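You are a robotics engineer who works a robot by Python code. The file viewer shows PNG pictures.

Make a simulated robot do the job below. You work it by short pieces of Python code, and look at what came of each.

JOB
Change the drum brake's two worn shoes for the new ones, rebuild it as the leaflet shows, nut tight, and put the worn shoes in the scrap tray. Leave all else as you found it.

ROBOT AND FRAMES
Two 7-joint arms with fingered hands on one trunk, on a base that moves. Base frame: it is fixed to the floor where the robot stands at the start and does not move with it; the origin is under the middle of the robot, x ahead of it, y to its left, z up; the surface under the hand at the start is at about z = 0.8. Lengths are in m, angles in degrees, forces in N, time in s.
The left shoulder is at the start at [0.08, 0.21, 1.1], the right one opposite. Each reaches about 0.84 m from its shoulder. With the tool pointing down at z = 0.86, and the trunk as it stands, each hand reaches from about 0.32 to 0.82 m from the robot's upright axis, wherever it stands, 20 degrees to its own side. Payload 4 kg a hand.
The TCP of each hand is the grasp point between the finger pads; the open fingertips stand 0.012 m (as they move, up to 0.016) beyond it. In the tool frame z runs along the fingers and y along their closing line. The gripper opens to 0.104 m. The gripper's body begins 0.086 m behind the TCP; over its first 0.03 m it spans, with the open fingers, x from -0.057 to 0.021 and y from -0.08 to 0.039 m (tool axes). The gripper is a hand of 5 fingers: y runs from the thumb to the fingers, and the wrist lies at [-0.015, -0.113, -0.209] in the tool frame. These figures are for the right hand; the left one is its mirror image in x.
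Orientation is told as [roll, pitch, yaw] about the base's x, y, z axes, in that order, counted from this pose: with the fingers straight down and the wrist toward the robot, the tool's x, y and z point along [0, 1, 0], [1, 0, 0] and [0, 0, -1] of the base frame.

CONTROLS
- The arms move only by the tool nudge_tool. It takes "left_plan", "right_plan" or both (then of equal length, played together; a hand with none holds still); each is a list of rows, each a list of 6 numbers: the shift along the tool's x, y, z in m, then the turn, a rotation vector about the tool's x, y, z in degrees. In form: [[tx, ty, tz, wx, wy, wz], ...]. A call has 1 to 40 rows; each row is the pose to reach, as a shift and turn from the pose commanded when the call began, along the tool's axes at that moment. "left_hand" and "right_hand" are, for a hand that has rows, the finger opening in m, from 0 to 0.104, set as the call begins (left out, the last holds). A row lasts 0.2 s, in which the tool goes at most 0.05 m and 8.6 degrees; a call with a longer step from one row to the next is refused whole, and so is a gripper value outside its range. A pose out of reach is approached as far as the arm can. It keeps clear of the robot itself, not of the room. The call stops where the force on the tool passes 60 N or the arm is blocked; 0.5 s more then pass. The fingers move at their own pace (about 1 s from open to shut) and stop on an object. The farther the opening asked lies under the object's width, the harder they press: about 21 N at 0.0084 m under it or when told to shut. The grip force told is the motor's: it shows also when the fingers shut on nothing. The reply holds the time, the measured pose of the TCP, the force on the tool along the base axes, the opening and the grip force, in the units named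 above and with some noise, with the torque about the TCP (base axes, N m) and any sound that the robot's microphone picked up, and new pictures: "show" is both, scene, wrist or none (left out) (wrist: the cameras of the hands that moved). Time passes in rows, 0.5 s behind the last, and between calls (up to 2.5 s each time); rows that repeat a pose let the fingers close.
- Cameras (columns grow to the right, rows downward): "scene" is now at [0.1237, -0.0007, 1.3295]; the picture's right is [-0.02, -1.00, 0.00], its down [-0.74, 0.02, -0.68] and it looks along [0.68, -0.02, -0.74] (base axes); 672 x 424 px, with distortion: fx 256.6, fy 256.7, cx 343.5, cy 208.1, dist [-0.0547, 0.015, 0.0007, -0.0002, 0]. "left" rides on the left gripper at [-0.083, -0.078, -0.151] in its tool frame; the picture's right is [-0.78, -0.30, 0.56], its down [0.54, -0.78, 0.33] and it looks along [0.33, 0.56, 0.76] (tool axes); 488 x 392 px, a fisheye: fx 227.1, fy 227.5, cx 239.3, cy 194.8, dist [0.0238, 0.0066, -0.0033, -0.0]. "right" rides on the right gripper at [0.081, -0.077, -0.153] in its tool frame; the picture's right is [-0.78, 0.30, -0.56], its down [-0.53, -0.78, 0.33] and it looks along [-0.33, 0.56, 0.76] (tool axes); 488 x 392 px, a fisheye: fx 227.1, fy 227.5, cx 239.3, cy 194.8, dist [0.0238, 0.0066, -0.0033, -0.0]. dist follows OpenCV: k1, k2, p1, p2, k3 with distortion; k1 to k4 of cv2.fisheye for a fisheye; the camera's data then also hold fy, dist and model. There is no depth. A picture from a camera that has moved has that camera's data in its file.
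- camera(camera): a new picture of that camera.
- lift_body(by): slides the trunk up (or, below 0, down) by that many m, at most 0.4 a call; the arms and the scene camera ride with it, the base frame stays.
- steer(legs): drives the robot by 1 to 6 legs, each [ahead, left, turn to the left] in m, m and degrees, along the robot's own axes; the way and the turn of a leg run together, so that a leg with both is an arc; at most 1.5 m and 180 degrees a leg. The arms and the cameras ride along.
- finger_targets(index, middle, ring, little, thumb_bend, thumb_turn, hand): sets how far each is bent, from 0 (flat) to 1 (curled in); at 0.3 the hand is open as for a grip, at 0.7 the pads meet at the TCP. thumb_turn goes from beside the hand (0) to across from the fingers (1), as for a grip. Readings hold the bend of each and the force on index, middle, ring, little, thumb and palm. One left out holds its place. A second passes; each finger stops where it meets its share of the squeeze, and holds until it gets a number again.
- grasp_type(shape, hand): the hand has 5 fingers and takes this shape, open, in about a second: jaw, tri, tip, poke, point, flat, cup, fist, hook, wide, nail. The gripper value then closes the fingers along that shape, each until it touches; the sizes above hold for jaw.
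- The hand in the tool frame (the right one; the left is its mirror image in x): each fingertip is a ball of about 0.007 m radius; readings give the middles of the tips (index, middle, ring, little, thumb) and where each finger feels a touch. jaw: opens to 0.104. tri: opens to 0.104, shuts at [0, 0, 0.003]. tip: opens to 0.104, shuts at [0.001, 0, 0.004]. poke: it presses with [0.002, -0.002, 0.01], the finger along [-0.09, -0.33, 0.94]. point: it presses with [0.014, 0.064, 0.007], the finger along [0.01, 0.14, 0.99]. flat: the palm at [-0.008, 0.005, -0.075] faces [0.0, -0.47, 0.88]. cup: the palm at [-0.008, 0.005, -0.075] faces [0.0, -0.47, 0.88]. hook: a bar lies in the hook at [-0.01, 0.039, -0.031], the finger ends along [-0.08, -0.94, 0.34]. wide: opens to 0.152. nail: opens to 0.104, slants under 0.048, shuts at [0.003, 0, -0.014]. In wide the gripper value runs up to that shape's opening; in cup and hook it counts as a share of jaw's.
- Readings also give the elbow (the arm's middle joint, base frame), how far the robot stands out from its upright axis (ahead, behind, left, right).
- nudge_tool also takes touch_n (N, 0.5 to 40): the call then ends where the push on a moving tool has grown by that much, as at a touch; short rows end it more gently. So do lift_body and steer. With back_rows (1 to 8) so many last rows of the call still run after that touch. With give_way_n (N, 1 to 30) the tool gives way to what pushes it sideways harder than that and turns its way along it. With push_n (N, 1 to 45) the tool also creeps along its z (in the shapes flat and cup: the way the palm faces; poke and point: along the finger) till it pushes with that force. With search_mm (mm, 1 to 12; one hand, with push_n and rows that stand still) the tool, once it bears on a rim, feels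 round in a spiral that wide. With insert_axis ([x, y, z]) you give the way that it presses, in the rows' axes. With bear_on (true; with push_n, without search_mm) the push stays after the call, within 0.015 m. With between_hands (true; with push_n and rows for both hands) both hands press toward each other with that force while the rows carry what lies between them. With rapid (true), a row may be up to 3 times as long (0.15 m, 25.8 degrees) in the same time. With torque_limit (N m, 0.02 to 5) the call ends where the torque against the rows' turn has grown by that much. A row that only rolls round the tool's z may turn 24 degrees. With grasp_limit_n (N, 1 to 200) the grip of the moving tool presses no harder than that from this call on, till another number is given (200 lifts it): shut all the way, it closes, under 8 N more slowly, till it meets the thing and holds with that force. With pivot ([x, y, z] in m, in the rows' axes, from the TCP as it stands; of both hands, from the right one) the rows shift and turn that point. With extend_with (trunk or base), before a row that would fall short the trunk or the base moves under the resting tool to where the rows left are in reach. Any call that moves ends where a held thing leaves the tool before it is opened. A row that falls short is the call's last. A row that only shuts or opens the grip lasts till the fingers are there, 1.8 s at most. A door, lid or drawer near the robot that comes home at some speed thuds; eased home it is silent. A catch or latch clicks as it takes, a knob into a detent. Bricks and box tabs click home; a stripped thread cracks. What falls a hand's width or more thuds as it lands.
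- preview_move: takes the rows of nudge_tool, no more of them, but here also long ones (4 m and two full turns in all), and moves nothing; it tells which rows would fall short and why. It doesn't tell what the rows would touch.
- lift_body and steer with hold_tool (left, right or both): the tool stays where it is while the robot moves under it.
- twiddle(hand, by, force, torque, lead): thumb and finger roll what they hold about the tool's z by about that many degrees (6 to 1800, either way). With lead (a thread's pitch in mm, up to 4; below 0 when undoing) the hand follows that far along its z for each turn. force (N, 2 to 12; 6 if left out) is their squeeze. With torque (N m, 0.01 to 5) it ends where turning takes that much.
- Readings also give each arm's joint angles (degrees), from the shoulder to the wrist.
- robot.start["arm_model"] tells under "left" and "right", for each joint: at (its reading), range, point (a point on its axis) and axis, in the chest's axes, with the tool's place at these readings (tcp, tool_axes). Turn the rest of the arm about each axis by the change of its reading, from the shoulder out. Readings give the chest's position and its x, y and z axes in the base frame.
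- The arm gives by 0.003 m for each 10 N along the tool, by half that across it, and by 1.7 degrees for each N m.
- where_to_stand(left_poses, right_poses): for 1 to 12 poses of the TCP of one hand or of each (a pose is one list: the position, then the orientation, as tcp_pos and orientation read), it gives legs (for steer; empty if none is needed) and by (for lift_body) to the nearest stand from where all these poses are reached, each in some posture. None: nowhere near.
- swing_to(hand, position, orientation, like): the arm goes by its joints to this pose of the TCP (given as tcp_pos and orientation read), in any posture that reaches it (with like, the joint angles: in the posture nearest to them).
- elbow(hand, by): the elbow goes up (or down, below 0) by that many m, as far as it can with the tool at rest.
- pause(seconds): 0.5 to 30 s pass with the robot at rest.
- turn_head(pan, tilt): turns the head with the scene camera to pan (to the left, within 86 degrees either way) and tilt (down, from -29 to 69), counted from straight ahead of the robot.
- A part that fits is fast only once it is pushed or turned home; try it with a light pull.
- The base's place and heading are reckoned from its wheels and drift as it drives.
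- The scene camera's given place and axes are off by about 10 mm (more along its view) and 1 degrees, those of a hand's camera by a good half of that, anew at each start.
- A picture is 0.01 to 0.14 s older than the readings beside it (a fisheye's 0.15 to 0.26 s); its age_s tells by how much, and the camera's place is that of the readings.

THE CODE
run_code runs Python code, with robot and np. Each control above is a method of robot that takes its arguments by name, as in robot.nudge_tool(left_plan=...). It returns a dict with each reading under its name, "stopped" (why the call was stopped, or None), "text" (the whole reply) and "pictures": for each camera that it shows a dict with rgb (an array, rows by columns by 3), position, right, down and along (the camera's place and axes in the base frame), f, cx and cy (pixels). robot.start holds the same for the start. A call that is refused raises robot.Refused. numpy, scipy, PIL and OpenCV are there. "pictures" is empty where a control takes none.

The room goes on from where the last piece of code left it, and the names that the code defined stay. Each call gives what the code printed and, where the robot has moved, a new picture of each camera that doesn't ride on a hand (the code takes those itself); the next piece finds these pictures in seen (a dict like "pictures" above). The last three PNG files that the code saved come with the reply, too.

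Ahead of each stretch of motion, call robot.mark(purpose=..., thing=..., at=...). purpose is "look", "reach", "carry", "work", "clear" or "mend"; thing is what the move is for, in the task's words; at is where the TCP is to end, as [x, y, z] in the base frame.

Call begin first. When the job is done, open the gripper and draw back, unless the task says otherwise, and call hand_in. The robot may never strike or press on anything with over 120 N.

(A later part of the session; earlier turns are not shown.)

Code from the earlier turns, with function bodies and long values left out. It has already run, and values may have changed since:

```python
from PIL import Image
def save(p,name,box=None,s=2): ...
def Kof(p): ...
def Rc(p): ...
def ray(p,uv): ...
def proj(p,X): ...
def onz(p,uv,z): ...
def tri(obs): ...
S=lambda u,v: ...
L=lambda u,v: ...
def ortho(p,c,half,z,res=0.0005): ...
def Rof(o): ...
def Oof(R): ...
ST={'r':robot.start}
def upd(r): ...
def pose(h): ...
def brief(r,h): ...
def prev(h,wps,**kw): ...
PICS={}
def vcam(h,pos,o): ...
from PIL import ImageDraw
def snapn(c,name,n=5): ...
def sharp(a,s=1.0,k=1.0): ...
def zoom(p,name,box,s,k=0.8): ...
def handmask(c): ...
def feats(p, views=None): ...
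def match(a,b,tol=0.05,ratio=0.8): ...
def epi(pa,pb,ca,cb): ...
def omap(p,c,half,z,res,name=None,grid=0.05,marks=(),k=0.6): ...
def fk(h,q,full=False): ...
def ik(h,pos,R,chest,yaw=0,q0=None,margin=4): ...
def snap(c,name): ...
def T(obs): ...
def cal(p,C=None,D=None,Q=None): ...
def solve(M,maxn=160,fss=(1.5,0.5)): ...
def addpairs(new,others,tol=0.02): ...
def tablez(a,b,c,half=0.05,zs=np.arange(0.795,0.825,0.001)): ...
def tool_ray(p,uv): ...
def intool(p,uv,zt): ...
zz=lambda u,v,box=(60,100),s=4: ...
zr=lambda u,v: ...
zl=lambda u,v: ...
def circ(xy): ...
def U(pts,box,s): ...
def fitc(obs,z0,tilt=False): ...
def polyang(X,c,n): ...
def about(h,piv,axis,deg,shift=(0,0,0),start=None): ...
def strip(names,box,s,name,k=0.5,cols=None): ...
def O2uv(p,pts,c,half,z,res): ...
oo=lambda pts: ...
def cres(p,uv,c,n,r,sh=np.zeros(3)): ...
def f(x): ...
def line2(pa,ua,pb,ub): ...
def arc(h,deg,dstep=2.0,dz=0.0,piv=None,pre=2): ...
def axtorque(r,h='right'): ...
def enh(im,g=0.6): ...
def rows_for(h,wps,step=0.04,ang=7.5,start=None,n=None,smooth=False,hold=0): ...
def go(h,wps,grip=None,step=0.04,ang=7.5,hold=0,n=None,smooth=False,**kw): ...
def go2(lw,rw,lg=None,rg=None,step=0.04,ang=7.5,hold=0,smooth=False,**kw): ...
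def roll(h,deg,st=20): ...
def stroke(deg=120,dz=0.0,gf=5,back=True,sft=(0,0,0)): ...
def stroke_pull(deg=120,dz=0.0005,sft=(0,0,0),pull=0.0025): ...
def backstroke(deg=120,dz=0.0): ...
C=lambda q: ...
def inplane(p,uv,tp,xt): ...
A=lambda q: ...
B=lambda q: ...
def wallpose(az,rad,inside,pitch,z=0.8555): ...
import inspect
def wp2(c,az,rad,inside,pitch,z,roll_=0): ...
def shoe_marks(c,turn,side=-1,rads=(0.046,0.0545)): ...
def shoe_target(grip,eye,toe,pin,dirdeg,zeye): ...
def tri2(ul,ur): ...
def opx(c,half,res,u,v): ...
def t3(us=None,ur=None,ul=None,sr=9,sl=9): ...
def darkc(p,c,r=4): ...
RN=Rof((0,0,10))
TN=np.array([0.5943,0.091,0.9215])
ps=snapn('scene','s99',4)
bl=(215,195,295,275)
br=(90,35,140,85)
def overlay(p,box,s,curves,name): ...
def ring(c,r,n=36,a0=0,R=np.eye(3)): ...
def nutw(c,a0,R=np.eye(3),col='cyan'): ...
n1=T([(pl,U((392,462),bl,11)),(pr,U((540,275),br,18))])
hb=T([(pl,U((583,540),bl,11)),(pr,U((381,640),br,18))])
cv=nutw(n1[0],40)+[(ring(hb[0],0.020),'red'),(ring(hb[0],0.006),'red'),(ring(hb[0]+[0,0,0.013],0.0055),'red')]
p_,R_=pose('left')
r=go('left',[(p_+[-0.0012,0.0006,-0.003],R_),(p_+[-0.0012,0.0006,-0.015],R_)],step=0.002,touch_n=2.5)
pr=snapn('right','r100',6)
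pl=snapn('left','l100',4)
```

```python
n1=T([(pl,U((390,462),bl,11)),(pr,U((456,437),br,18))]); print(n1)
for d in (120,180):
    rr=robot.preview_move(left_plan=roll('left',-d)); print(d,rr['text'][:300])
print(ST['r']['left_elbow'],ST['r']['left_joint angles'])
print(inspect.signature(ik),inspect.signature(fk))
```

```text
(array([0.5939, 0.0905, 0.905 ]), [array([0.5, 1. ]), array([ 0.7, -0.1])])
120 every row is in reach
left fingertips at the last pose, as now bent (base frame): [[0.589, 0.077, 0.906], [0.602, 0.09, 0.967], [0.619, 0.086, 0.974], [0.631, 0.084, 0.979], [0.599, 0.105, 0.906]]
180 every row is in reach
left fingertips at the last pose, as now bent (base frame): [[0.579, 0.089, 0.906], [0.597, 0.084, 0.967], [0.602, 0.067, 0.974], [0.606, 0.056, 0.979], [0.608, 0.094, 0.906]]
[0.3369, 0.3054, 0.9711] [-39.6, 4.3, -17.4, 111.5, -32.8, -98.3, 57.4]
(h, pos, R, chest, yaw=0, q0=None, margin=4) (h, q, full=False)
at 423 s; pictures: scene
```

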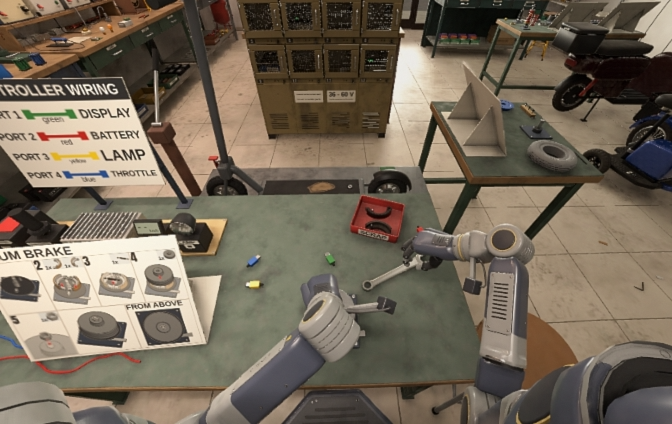

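```python
robot.mark(purpose='work',thing='nut',at=[0.594,0.091,0.903])
r=upd(robot.nudge_tool(left_plan=roll('left',-120,15),push_n=2.5)); brief(r,'left')
print(r['left_fingertips'],r['left_touch'],r['left_elbow'],r['left_joint angles'])
pr=snapn('right','r101',6); pl=snapn('left','l101',4)
zoom(pl,'a.png',bl,11); zoom(pr,'b.png',br,18)
```

```text
left t 425.1 stop: None | p [0.5945, 0.0911, 0.9072] o [-0.1, 0.0, -110.0] F [2.5, 0.6, 1.3] M [0.01, -0.03, 0.05] gap 0.0174 gf 5.9 ff [4.0, 0.0, 0.0, 0.1, 6.0, 0.0]
    left joints allow a turn about the tool's z of: [150.0, -150.0]
[[0.0002, 0.0152, 0.0034], [0.0083, -0.0011, -0.0583], [0.0248, -0.0038, -0.0654], [0.0366, -0.006, -0.0693], [0.0006, -0.0154, 0.003]] [[-0.0007, 0.0095, 0.0026], None, None, None, [0.0007, -0.0091, 0.0035]] [0.3922, 0.2837, 0.977] [-18.9, 16.3, -0.9, 97.5, 39.8, -108.7, -75.2]
at 425 s; pictures: scene, a.png, b.png
```

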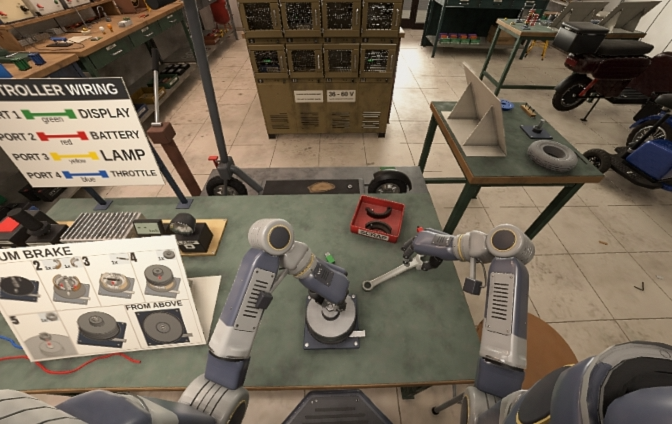

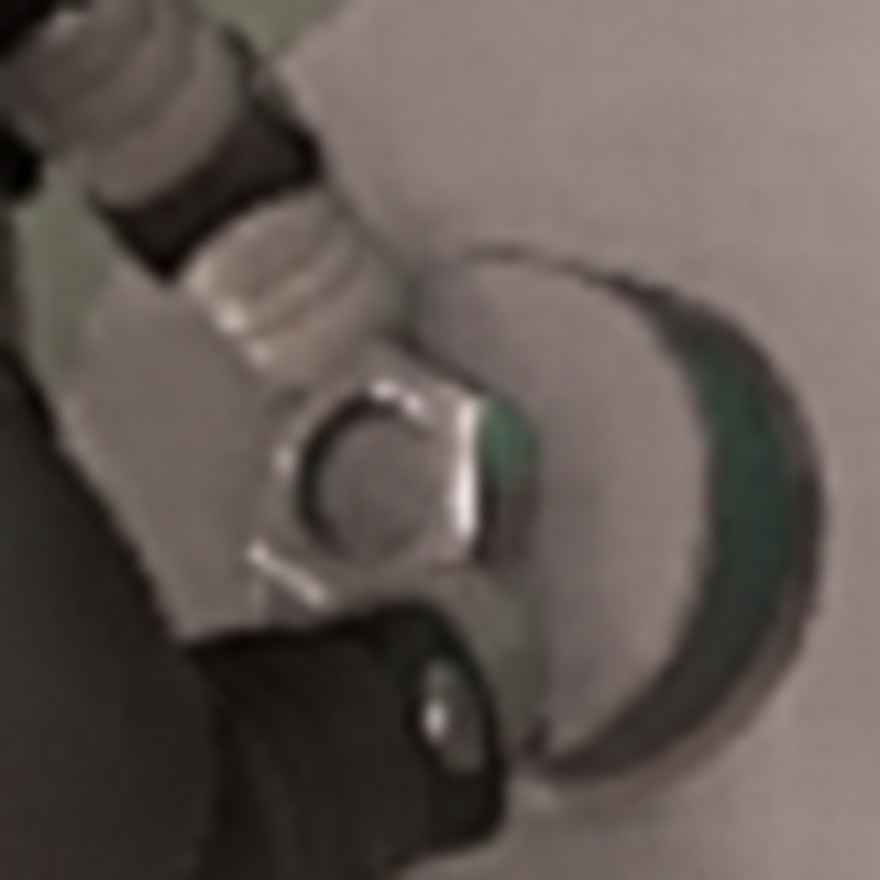

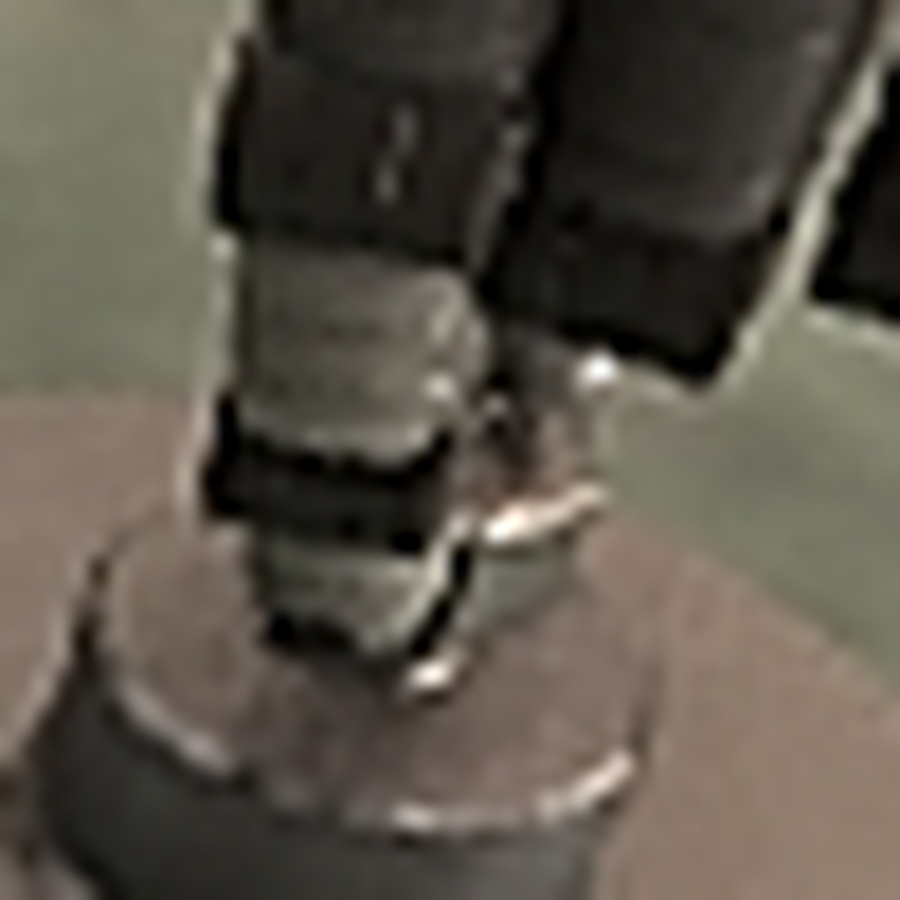

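```python
def nutturn(deg=180,dz=0.0009,first=True,tl=None,gf=6,sft=(0,0,0)):
    sft=[float(v) for v in sft]
    rl=roll('left',-deg,20); n=len(rl)
    rows=[sft+[0,0,0]]*3+[[sft[0],sft[1],sft[2]+dz*(i+1)/n]+x[3:] for i,x in enumerate(rl)]
    kw={} if tl is None else dict(torque_limit=tl)
    r=upd(robot.nudge_tool(left_plan=rows,left_hand=0.008,grasp_limit_n=gf,**kw))
    print('turn',r['stopped'],r['left_tcp_pos'],r['left_orientation'][2],'F',r['left_force'],'Mz',r['left_moment'][2],'ff',r['left_finger forces'][0],r['left_finger forces'][4],'gap',r['left_finger_gap'],[t for t in (r.get('left_touch') or []) if t],r['left_elbow'],[l for l in r['text'].split('\n') if 'sound' in l or 'heard' in l])
    ST['n']+=1; snap('right','rs%d'%ST['n']); snap('left','ls%d'%ST['n']); return r
def nutback(deg=180,dz=0.0):
    rows=[[0,0,dz,0,0,0]]*1+[[0,0,dz]+x[3:] for x in roll('left',deg,22.5)]
    r=upd(robot.nudge_tool(left_plan=rows,left_hand=0.03))
    print('back',r['stopped'],r['left_tcp_pos'],r['left_orientation'][2],'ff',r['left_finger forces'][0],r['left_finger forces'][4],'gap',r['left_finger_gap'])
    ST['n']+=1; snap('right','rs%d'%ST['n']); snap('left','ls%d'%ST['n']); return r
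r=upd(robot.nudge_tool(left_plan=roll('left',-60,15),push_n=2.0)); brief(r,'left'); print(r['left_elbow'],r['left_joint angles'])
r=upd(robot.nudge_tool(left_plan=[[0,0,0,0,0,0]]*2+[[0,0,0]+x[3:] for x in roll('left',180,22.5)],left_hand=0.03)); brief(r,'left')
pr=snapn('right','r102',6); pl=snapn('left','l102',4)
zoom(pl,'a.png',bl,11); zoom(pr,'b.png',br,18)
```

```text
left t 426.2 stop: None | p [0.5949, 0.0914, 0.9072] o [-0.3, -0.1, -170.0] F [1.0, 0.3, 1.4] M [0.03, 0.0, 0.03] gap 0.0171 gf 6.1 ff [4.6, 0.1, 0.0, 0.0, 5.5, 0.1]
    left joints allow a turn about the tool's z of: [90.0, -200.0]
[0.5266, 0.3262, 1.0449] [1.9, 43.2, -53.7, 73.8, 69.8, -116.4, -107.9]
left t 429.7 stop: None | p [0.5938, 0.0919, 0.908] o [-0.1, -0.2, 10.3] F [0.6, -0.3, -0.4] M [-0.03, -0.02, -0.02] gap 0.0274 gf 0.0 ff [0.0, 0.0, 0.0, 0.1, 0.0, 0.0]
    left joints allow a turn about the tool's z of: [270.0, 0.0]
at 430 s; pictures: scene, a.png, b.png
```

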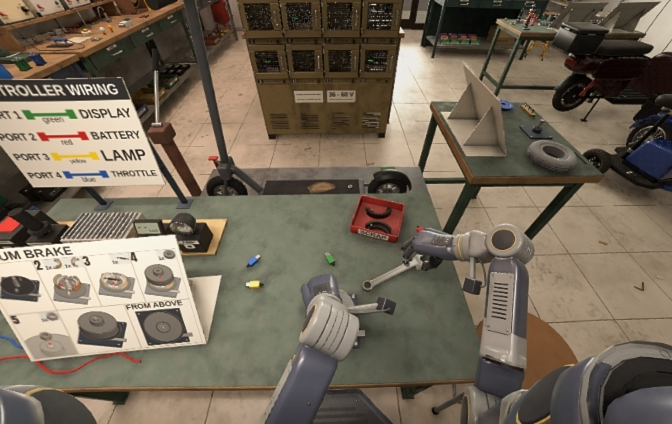

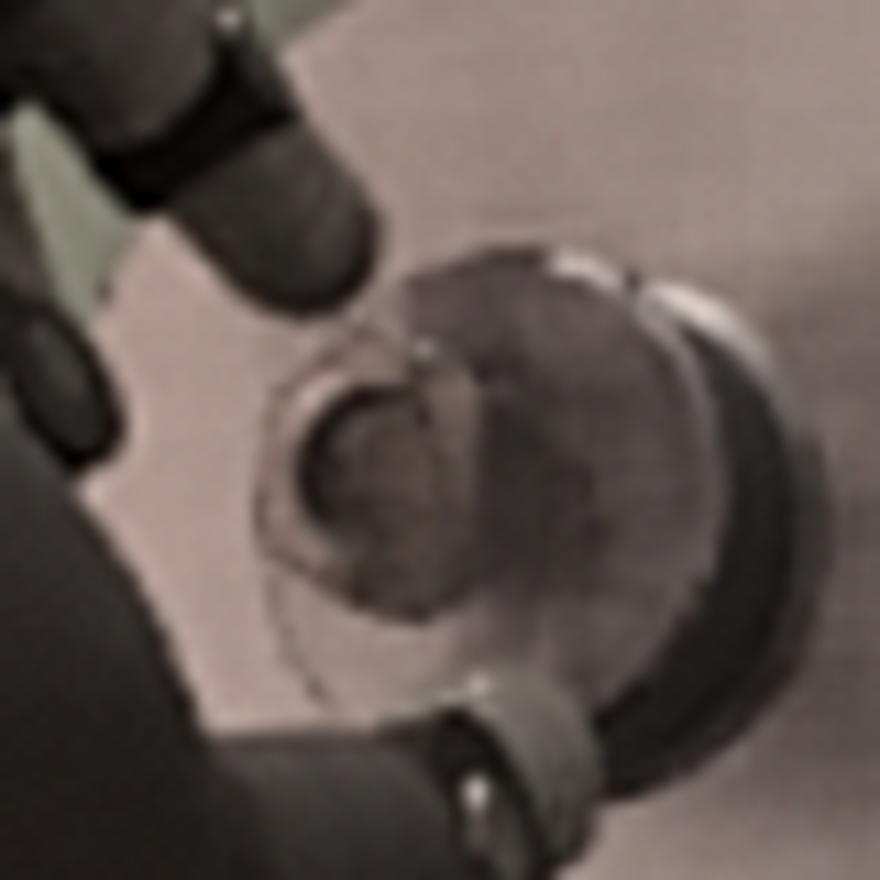

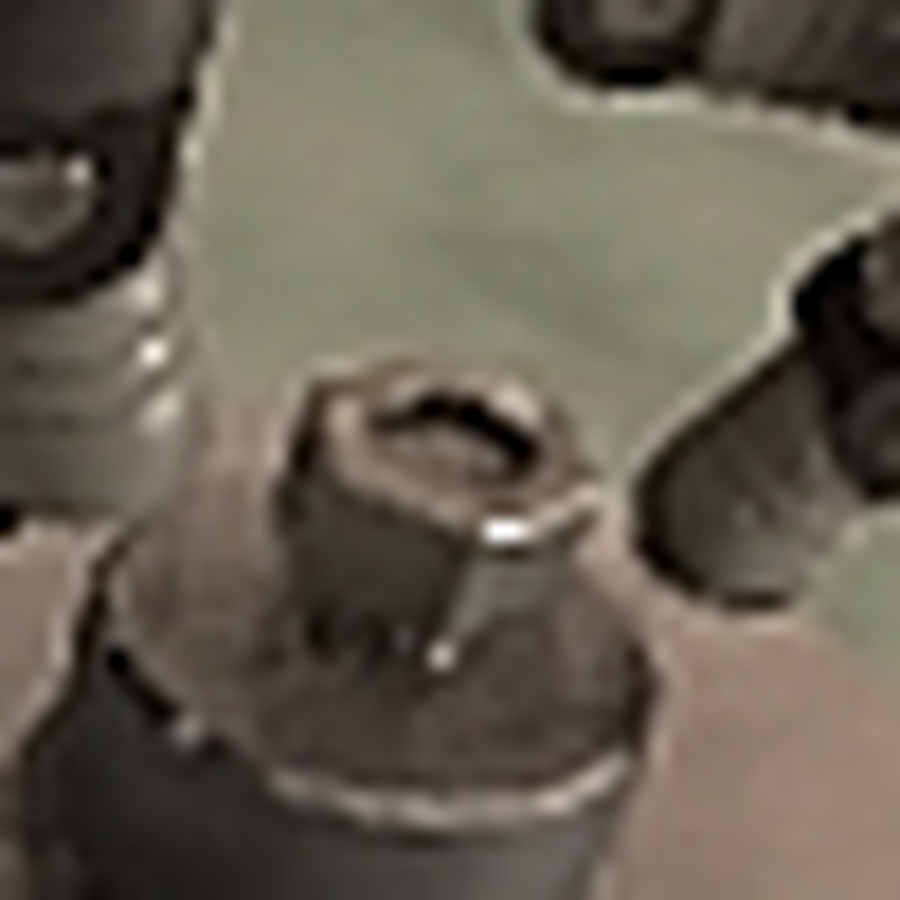

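```python
AXT=np.array([0.5942,0.0914]); NZ=[0.9078]
def nutcycle(last=False,tl=None):
    p_,R_=pose('left'); z0=max(0.9034,NZ[0]); z1=max(0.9034,NZ[0]-0.0009); NZ[0]-=0.0009
    err=np.r_[AXT-p_[:2],z0-p_[2]]; err=np.where(np.abs(err)>0.0006,0.7*err,0)
    r=nutturn(180,z0-z1,sft=R_.T@err,tl=tl)
    if r['stopped'] or last: return r
    return nutback(180)
for i in range(3):
    r=nutcycle()
    if r['stopped'] or (r['left_elbow'][1]>0.37 and r['left_elbow'][0]>0.55): break
pr=snapn('right','r103',6); pl=snapn('left','l103',4)
zoom(pl,'a.png',bl,11); zoom(pr,'b.png',br,18)
```

```text
turn None [0.5938, 0.0911, 0.9073] -170.1 F [0.7, -1.2, -0.7] Mz -0.01 ff 4.9 5.5 gap 0.0156 [[-0.0014, 0.0094, 0.0036], [0.0008, -0.0096, 0.0025]] [0.5642, 0.358, 1.0849] []
back None [0.5929, 0.0904, 0.9071] 10.5 ff 0.1 0.1 gap 0.0304
turn None [0.5932, 0.0912, 0.9055] -169.9 F [0.7, -2.2, 0.3] Mz 0.0 ff 5.3 5.2 gap 0.0156 [[-0.0014, 0.0092, 0.0042], [0.0014, -0.0113, 0.0024]] [0.5671, 0.3593, 1.0927] []
back None [0.5943, 0.0908, 0.9059] 10.1 ff 0.0 0.0 gap 0.0284
turn None [0.5953, 0.0905, 0.9041] -170.0 F [0.7, -2.4, 0.4] Mz 0.01 ff 6.0 5.5 gap 0.0131 [[-0.0015, 0.0097, 0.0042], [0.0015, -0.0091, 0.0028]] [0.5656, 0.3601, 1.09] []
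back None [0.5956, 0.0919, 0.9045] 10.2 ff 0.0 0.1 gap 0.0316
at 449 s; pictures: scene, a.png, b.png
```

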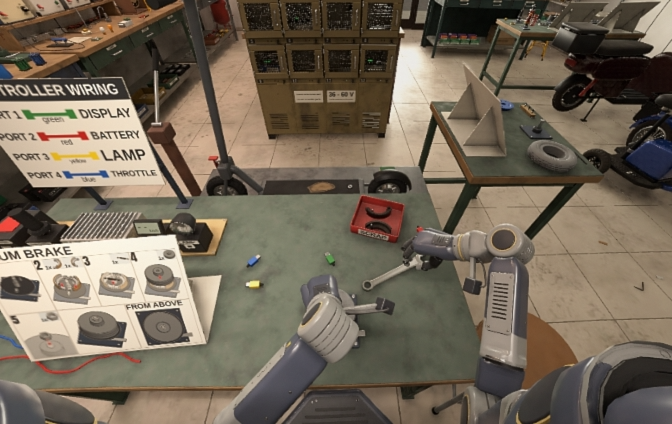

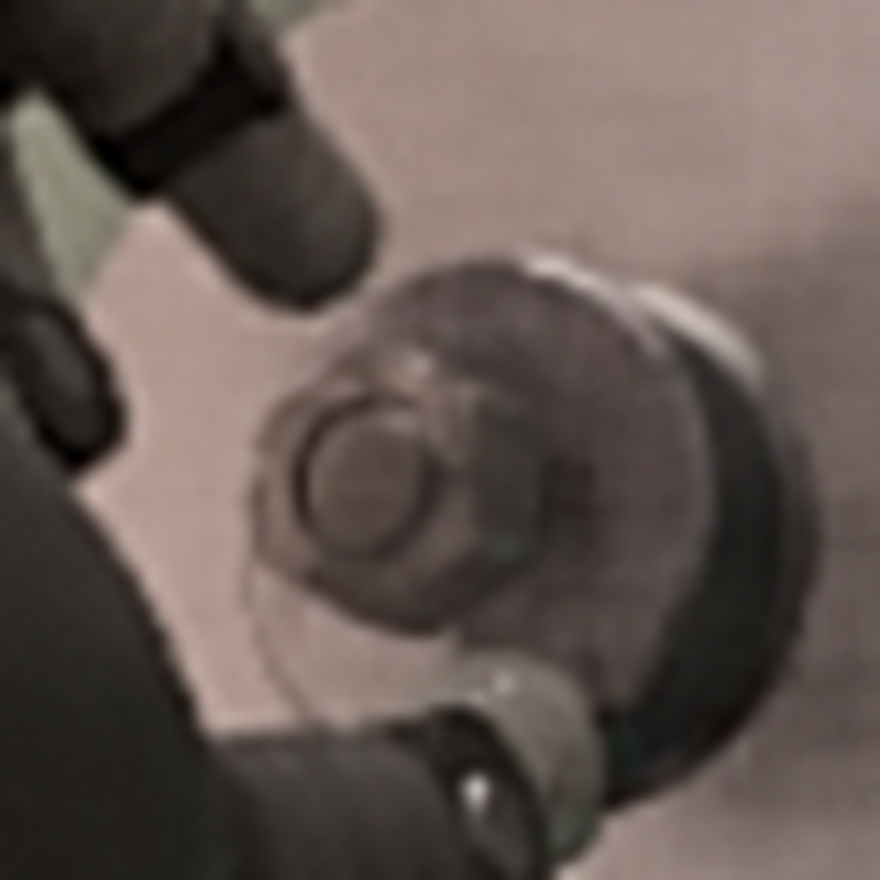

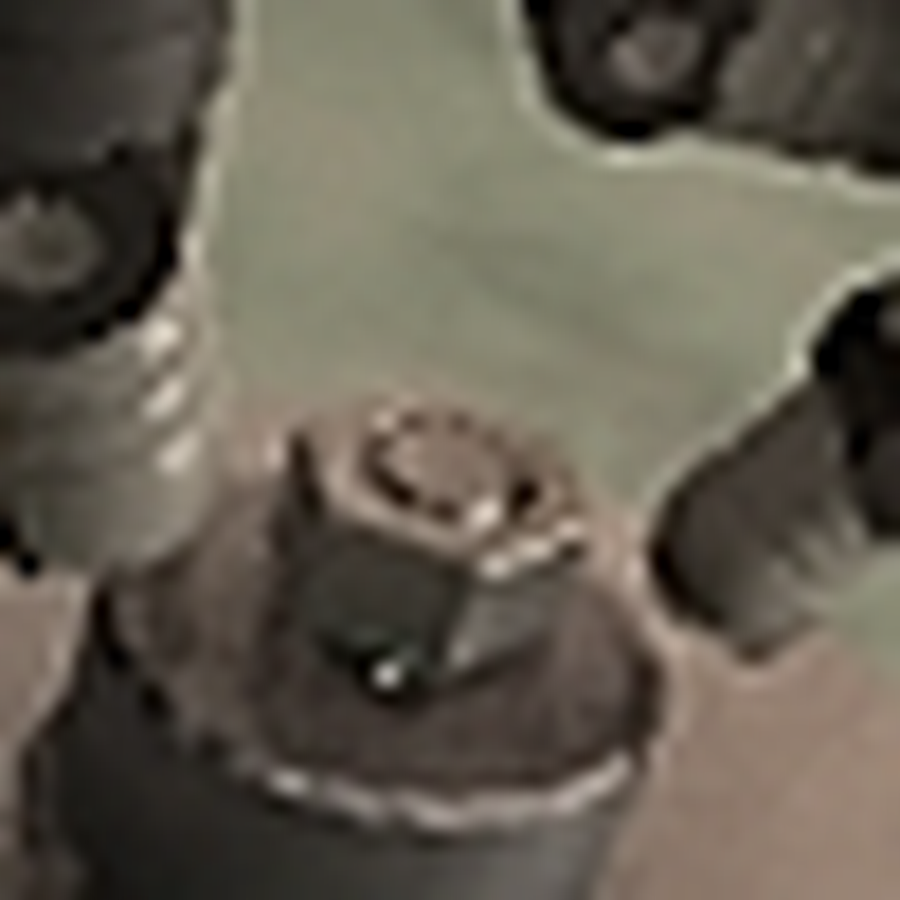

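```python
for i in range(3):
    r=nutcycle()
    if r['stopped']: break
pr=snapn('right','r104',6); pl=snapn('left','l104',4)
zoom(pl,'a.png',bl,11); zoom(pr,'b.png',br,18)
W=Image.new('RGB',(3*400,2*400))
for j,k in enumerate(range(ST['n']-5,ST['n']+1)):
    W.paste(Image.fromarray(PICS['ls%d'%k]['rgb']).crop(bl).resize((400,400),Image.LANCZOS),((j//2)*400,(j%2)*400))
W.save('c.png')
```

```text
turn None [0.5954, 0.0898, 0.9052] -170.1 F [4.0, -1.0, -0.2] Mz 0.03 ff 4.0 7.2 gap 0.0153 [[-0.0013, 0.009, 0.0027], [-0.0002, -0.0108, 0.0029]] [0.5649, 0.3613, 1.0905] []
back None [0.5914, 0.0919, 0.9027] 10.0 ff 0.0 0.0 gap 0.0299
turn None [0.5943, 0.0905, 0.9046] -169.9 F [-0.3, -3.9, 0.4] Mz -0.01 ff 5.8 5.0 gap 0.013 [[-0.0013, 0.008, 0.005], [0.0008, -0.0102, 0.0022]] [0.5644, 0.365, 1.0924] []
back None [0.595, 0.0917, 0.9022] 9.9 ff 0.0 0.1 gap 0.031
turn None [0.5954, 0.092, 0.9038] -169.7 F [-1.1, -0.9, 0.2] Mz 0.01 ff 5.0 3.2 gap 0.0177 [[-0.0009, 0.0117, 0.004], [0.0016, -0.009, 0.0042]] [0.5633, 0.3619, 1.092] []
back None [0.5949, 0.0936, 0.9038] 10.2 ff 0.0 0.0 gap 0.0295
at 470 s; pictures: scene, a.png, b.png, c.png
```

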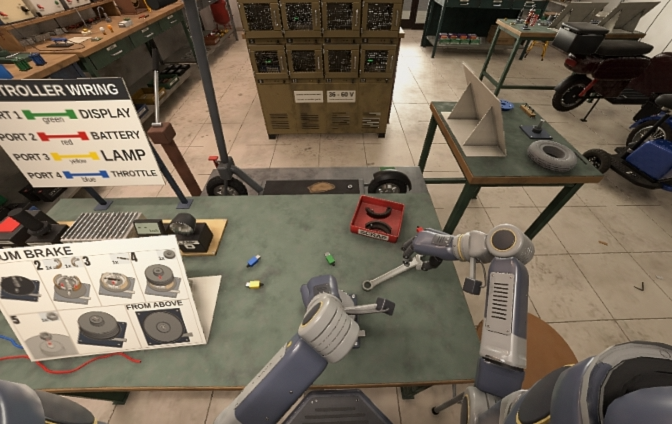

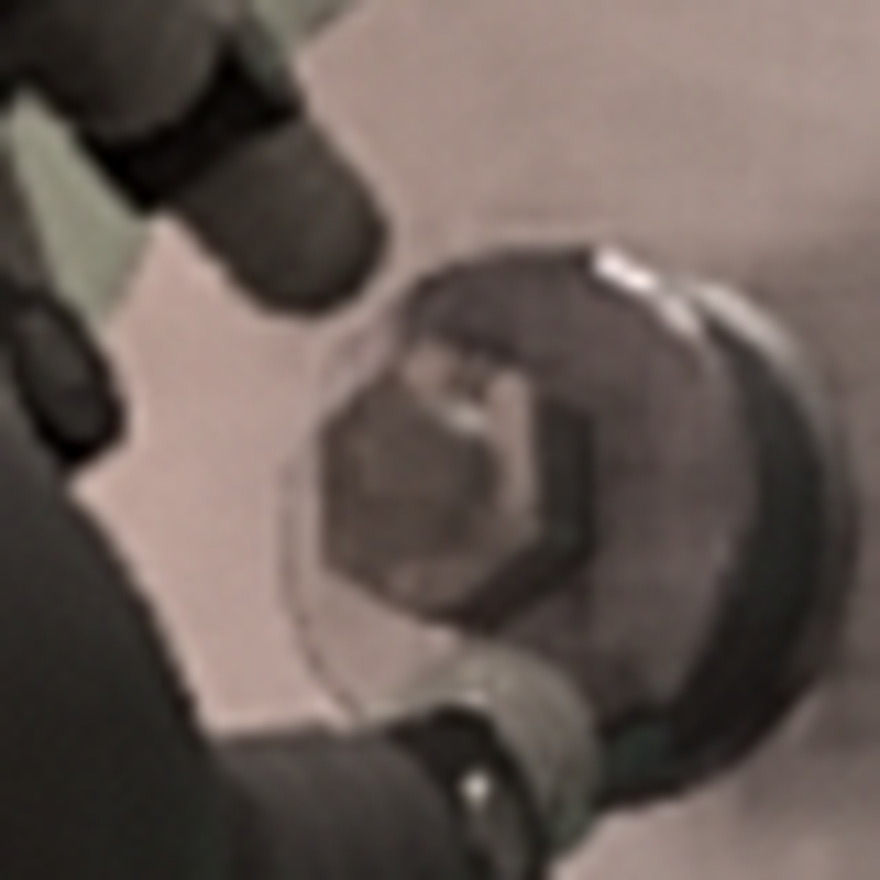

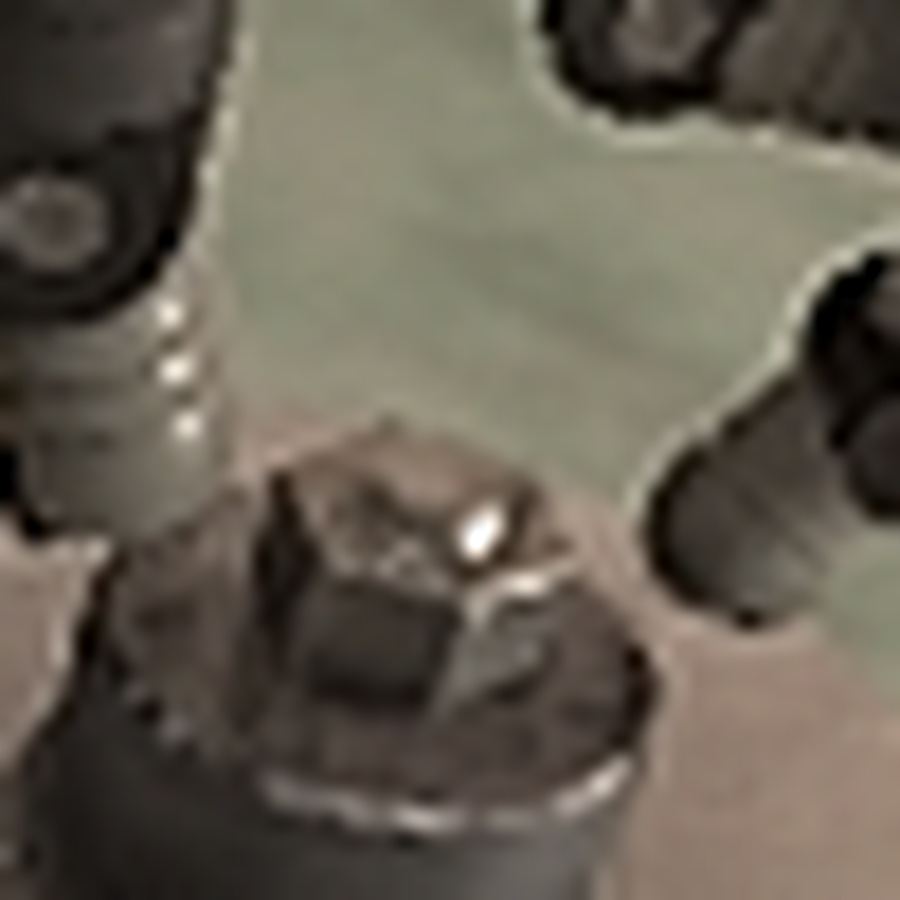

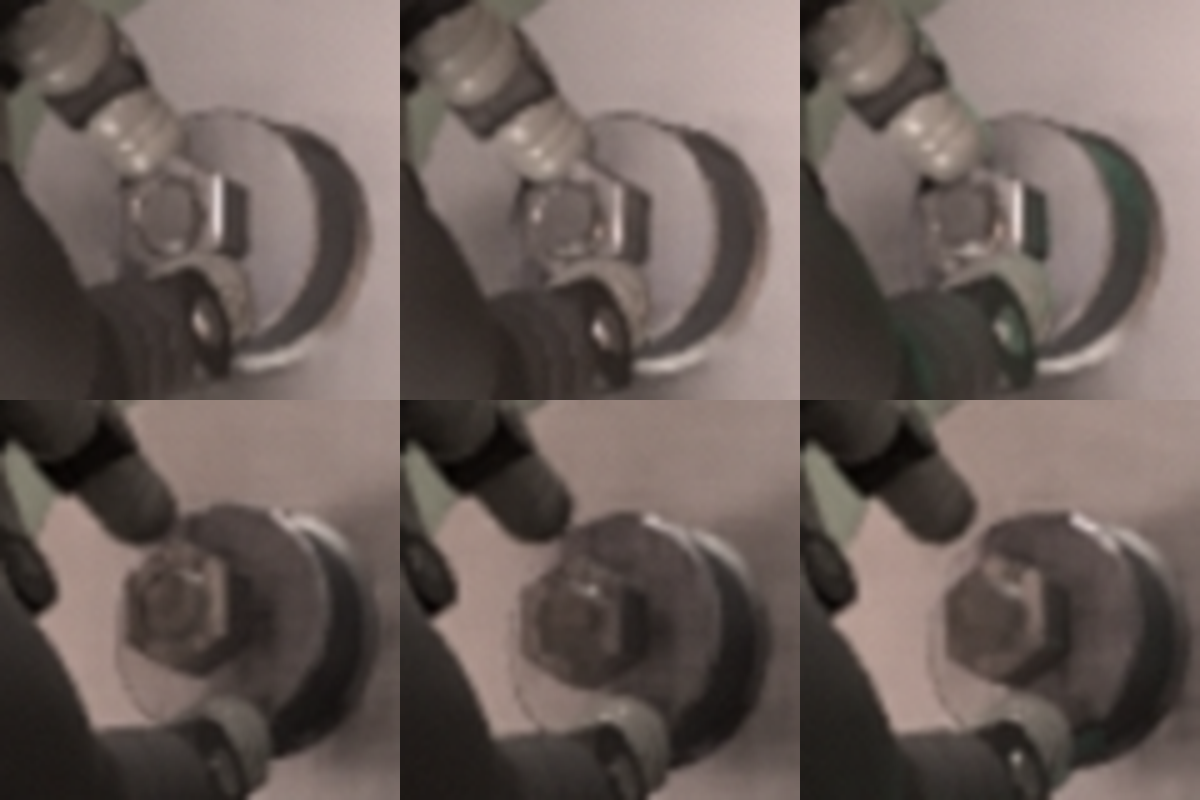

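```python
hb0=hb[0]
for nm,dz in (('a.png',0.0),('b.png',0.0012)):
    overlay(pr,br,18,nutw(hb0+[0,0,0.0095+dz],49)+[(ring(hb0,0.020),'red')],nm)
omap(pl,(0.593,0.092),0.025,0.8995,0.00006,'c.png',grid=0.01)
```

```text
at 470 s; pictures: a.png, b.png, c.png
```

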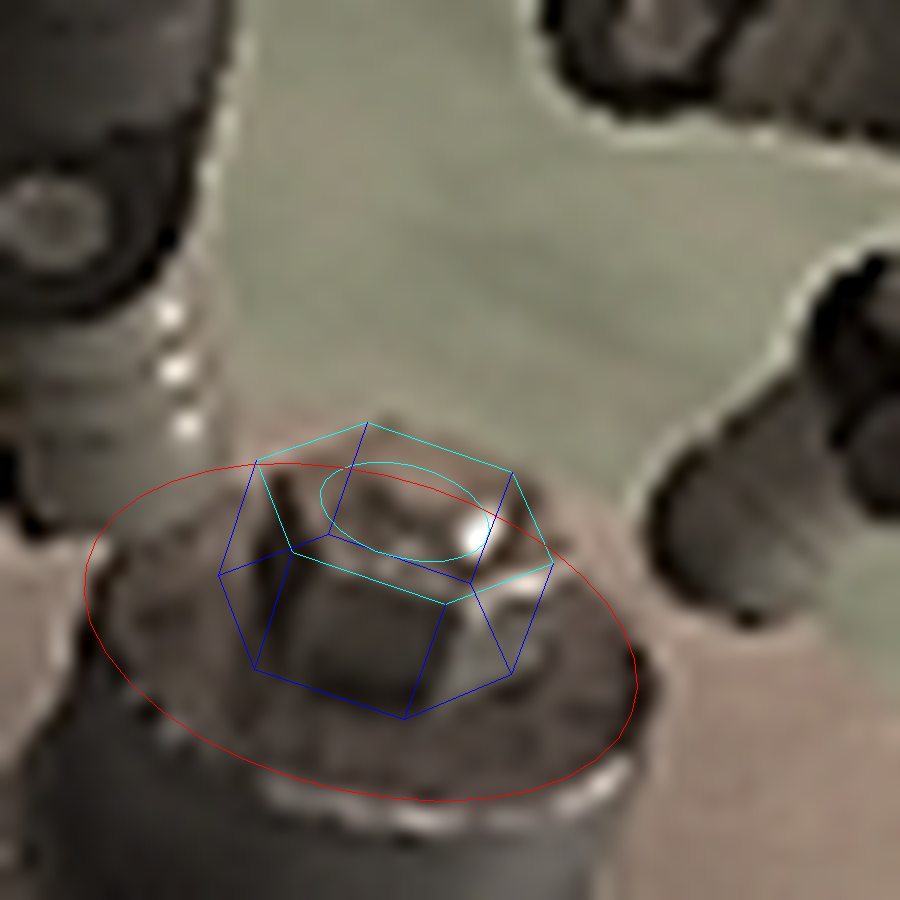

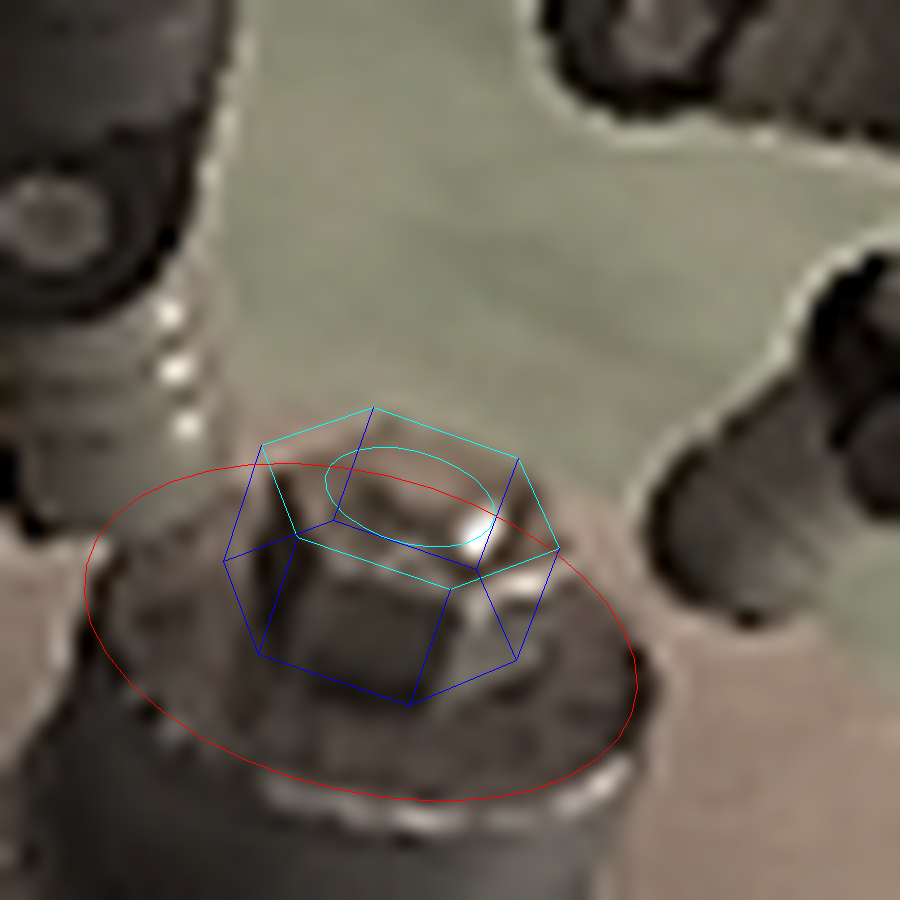

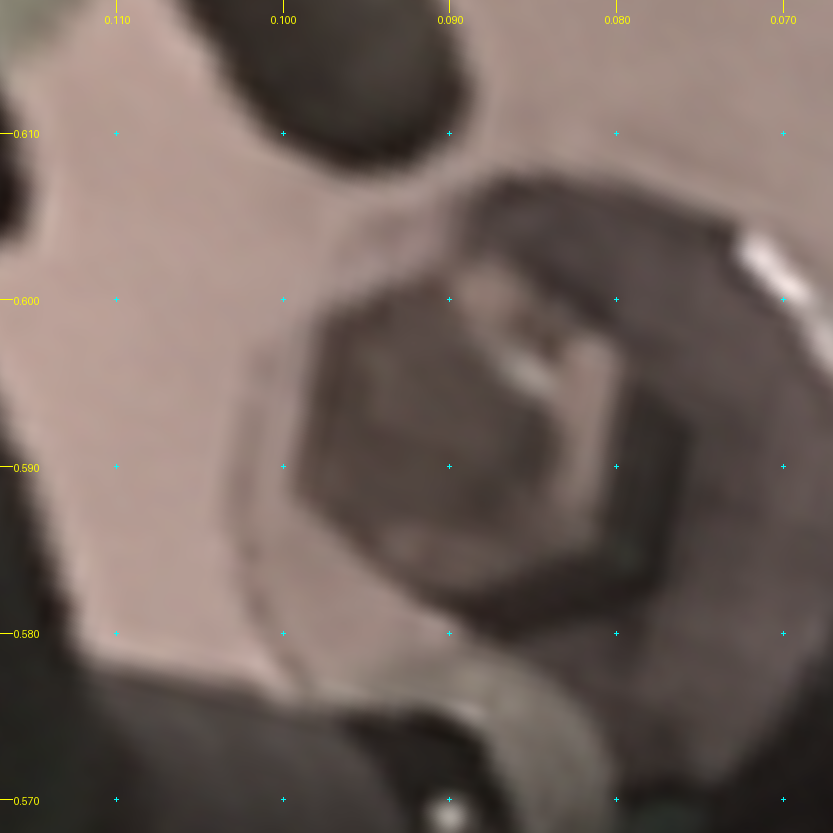

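```python
def nutcycle(last=False,tl=None,gf=6):
    p_,R_=pose('left'); z0=0.9034
    err=np.r_[AXT-p_[:2],z0-p_[2]]; err=np.where(np.abs(err)>0.0006,0.5*err,0)
    r=nutturn(180,0.0,sft=R_.T@err,tl=tl,gf=gf)
    if r['stopped'] or last: return r
    return nutback(180)
r=nutcycle(tl=0.1,gf=9)
if r['stopped'] is None:
    r=nutcycle(last=True,tl=0.1,gf=9)
pr=snapn('right','r105',6); pl=snapn('left','l105',4)
zoom(pl,'a.png',bl,11); zoom(pr,'b.png',br,18)
omap(pl,(0.593,0.092),0.025,0.8985,0.00006,'c.png',grid=0.01)
```

```text
turn None [0.5942, 0.0907, 0.9027] -169.9 F [1.1, -1.8, 1.2] Mz 0.0 ff 6.5 7.1 gap 0.0177 [[-0.0009, 0.0086, 0.0044], [-0.0003, -0.0098, 0.0049]] [0.5691, 0.364, 1.0914] []
back None [0.5948, 0.0915, 0.905] 10.0 ff 0.0 0.0 gap 0.0324
turn None [0.5937, 0.0879, 0.9083] -170.2 F [1.1, -1.1, 9.6] Mz 0.06 ff 10.2 8.4 gap 0.0153 [[-0.0021, 0.0086, 0.0109], [-0.0032, -0.0113, 0.0076]] [0.5662, 0.3606, 1.0932] []
at 479 s; pictures: scene, a.png, b.png, c.png
```

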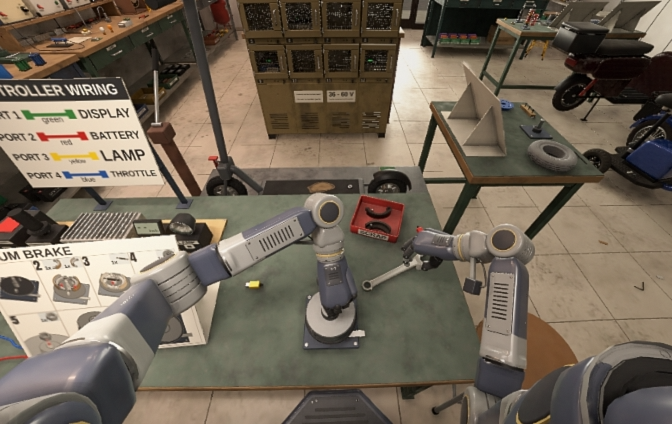

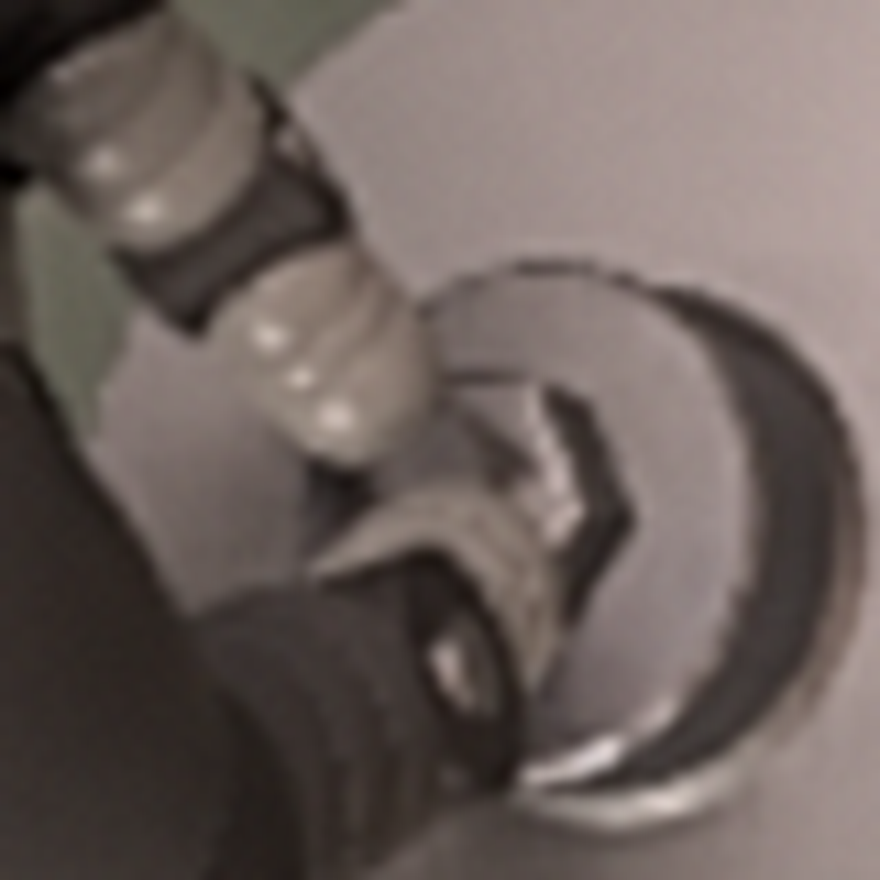

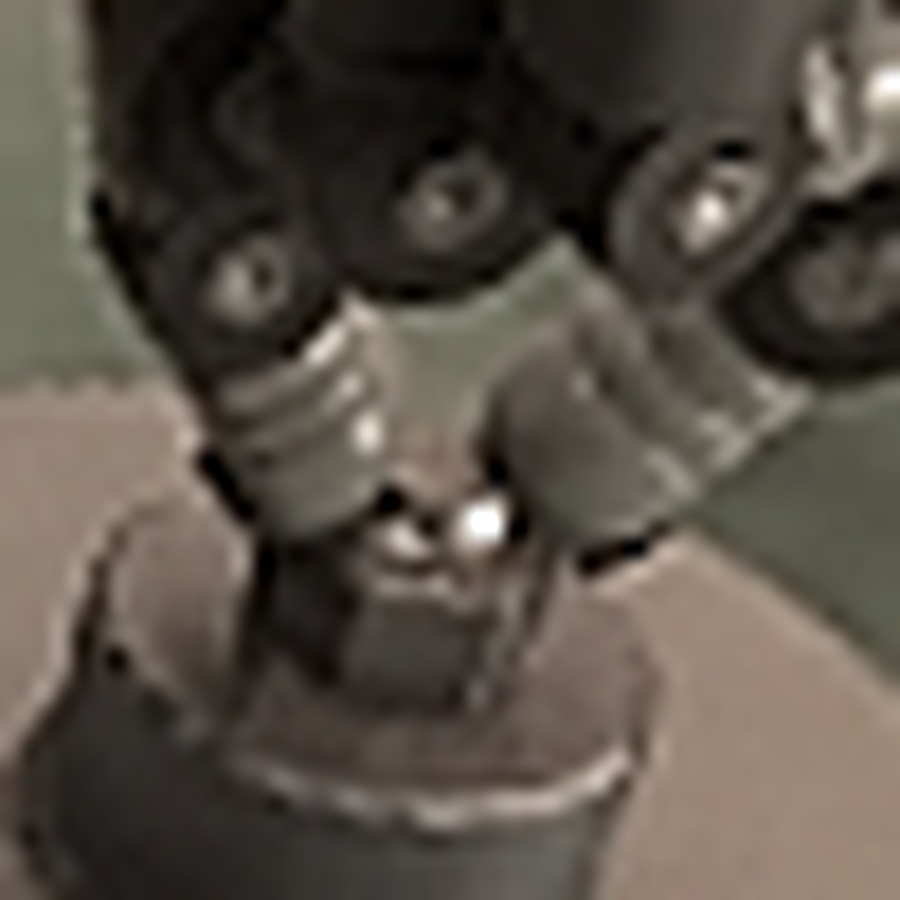

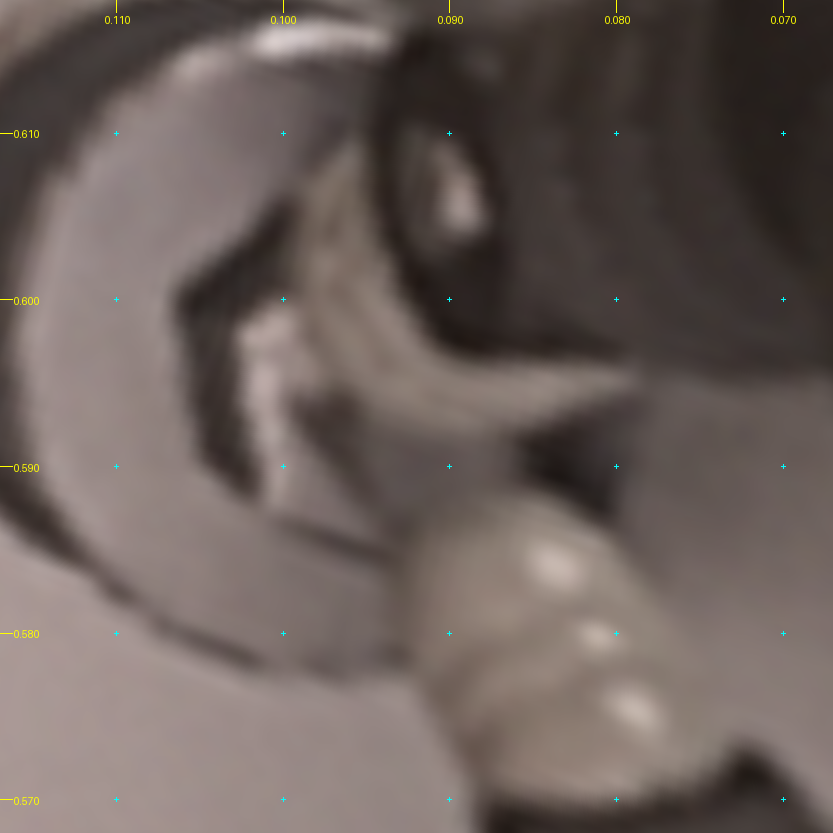

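```python
r=upd(robot.nudge_tool(left_plan=[[0,0,0,0,0,0]]*2+[[0,0,0]+x[3:] for x in roll('left',147,21)],left_hand=0.03)); brief(r,'left')
pr=snapn('right','r106',6); pl=snapn('left','l106',4)
zoom(pr,'b.png',br,18)
omap(pl,(0.593,0.092),0.025,0.8985,0.00006,'c.png',grid=0.01)
c0=np.array(pl['position'])
cand=[(np.linalg.norm(np.array(PICS[k]['position'])-c0),k) for k in PICS if k.startswith('left')]; cand.sort(); print(cand[:8])
```

```text
left t 483.6 stop: None | p [0.5937, 0.0901, 0.904] o [0.0, -0.1, -22.7] F [0.0, 0.4, 0.0] M [0.02, -0.03, 0.05] gap 0.0293 gf 0.1 ff [0.1, 0.1, 0.0, 0.0, 0.0, 0.0]
    left joints allow a turn about the tool's z of: [240.0, -170.0]
[(np.float64(0.028245530619905156), 'left41'), (np.float64(0.0411397617883235), 'left46'), (np.float64(0.04747093847818899), 'left51'), (np.float64(0.05359011102806192), 'left53'), (np.float64(0.0541974169126168), 'left52'), (np.float64(0.05430736598289406), 'left54'), (np.float64(0.057260195598687925), 'left50'), (np.float64(0.06520260730983081), 'left38')]
at 484 s; pictures: scene, b.png, c.png
```

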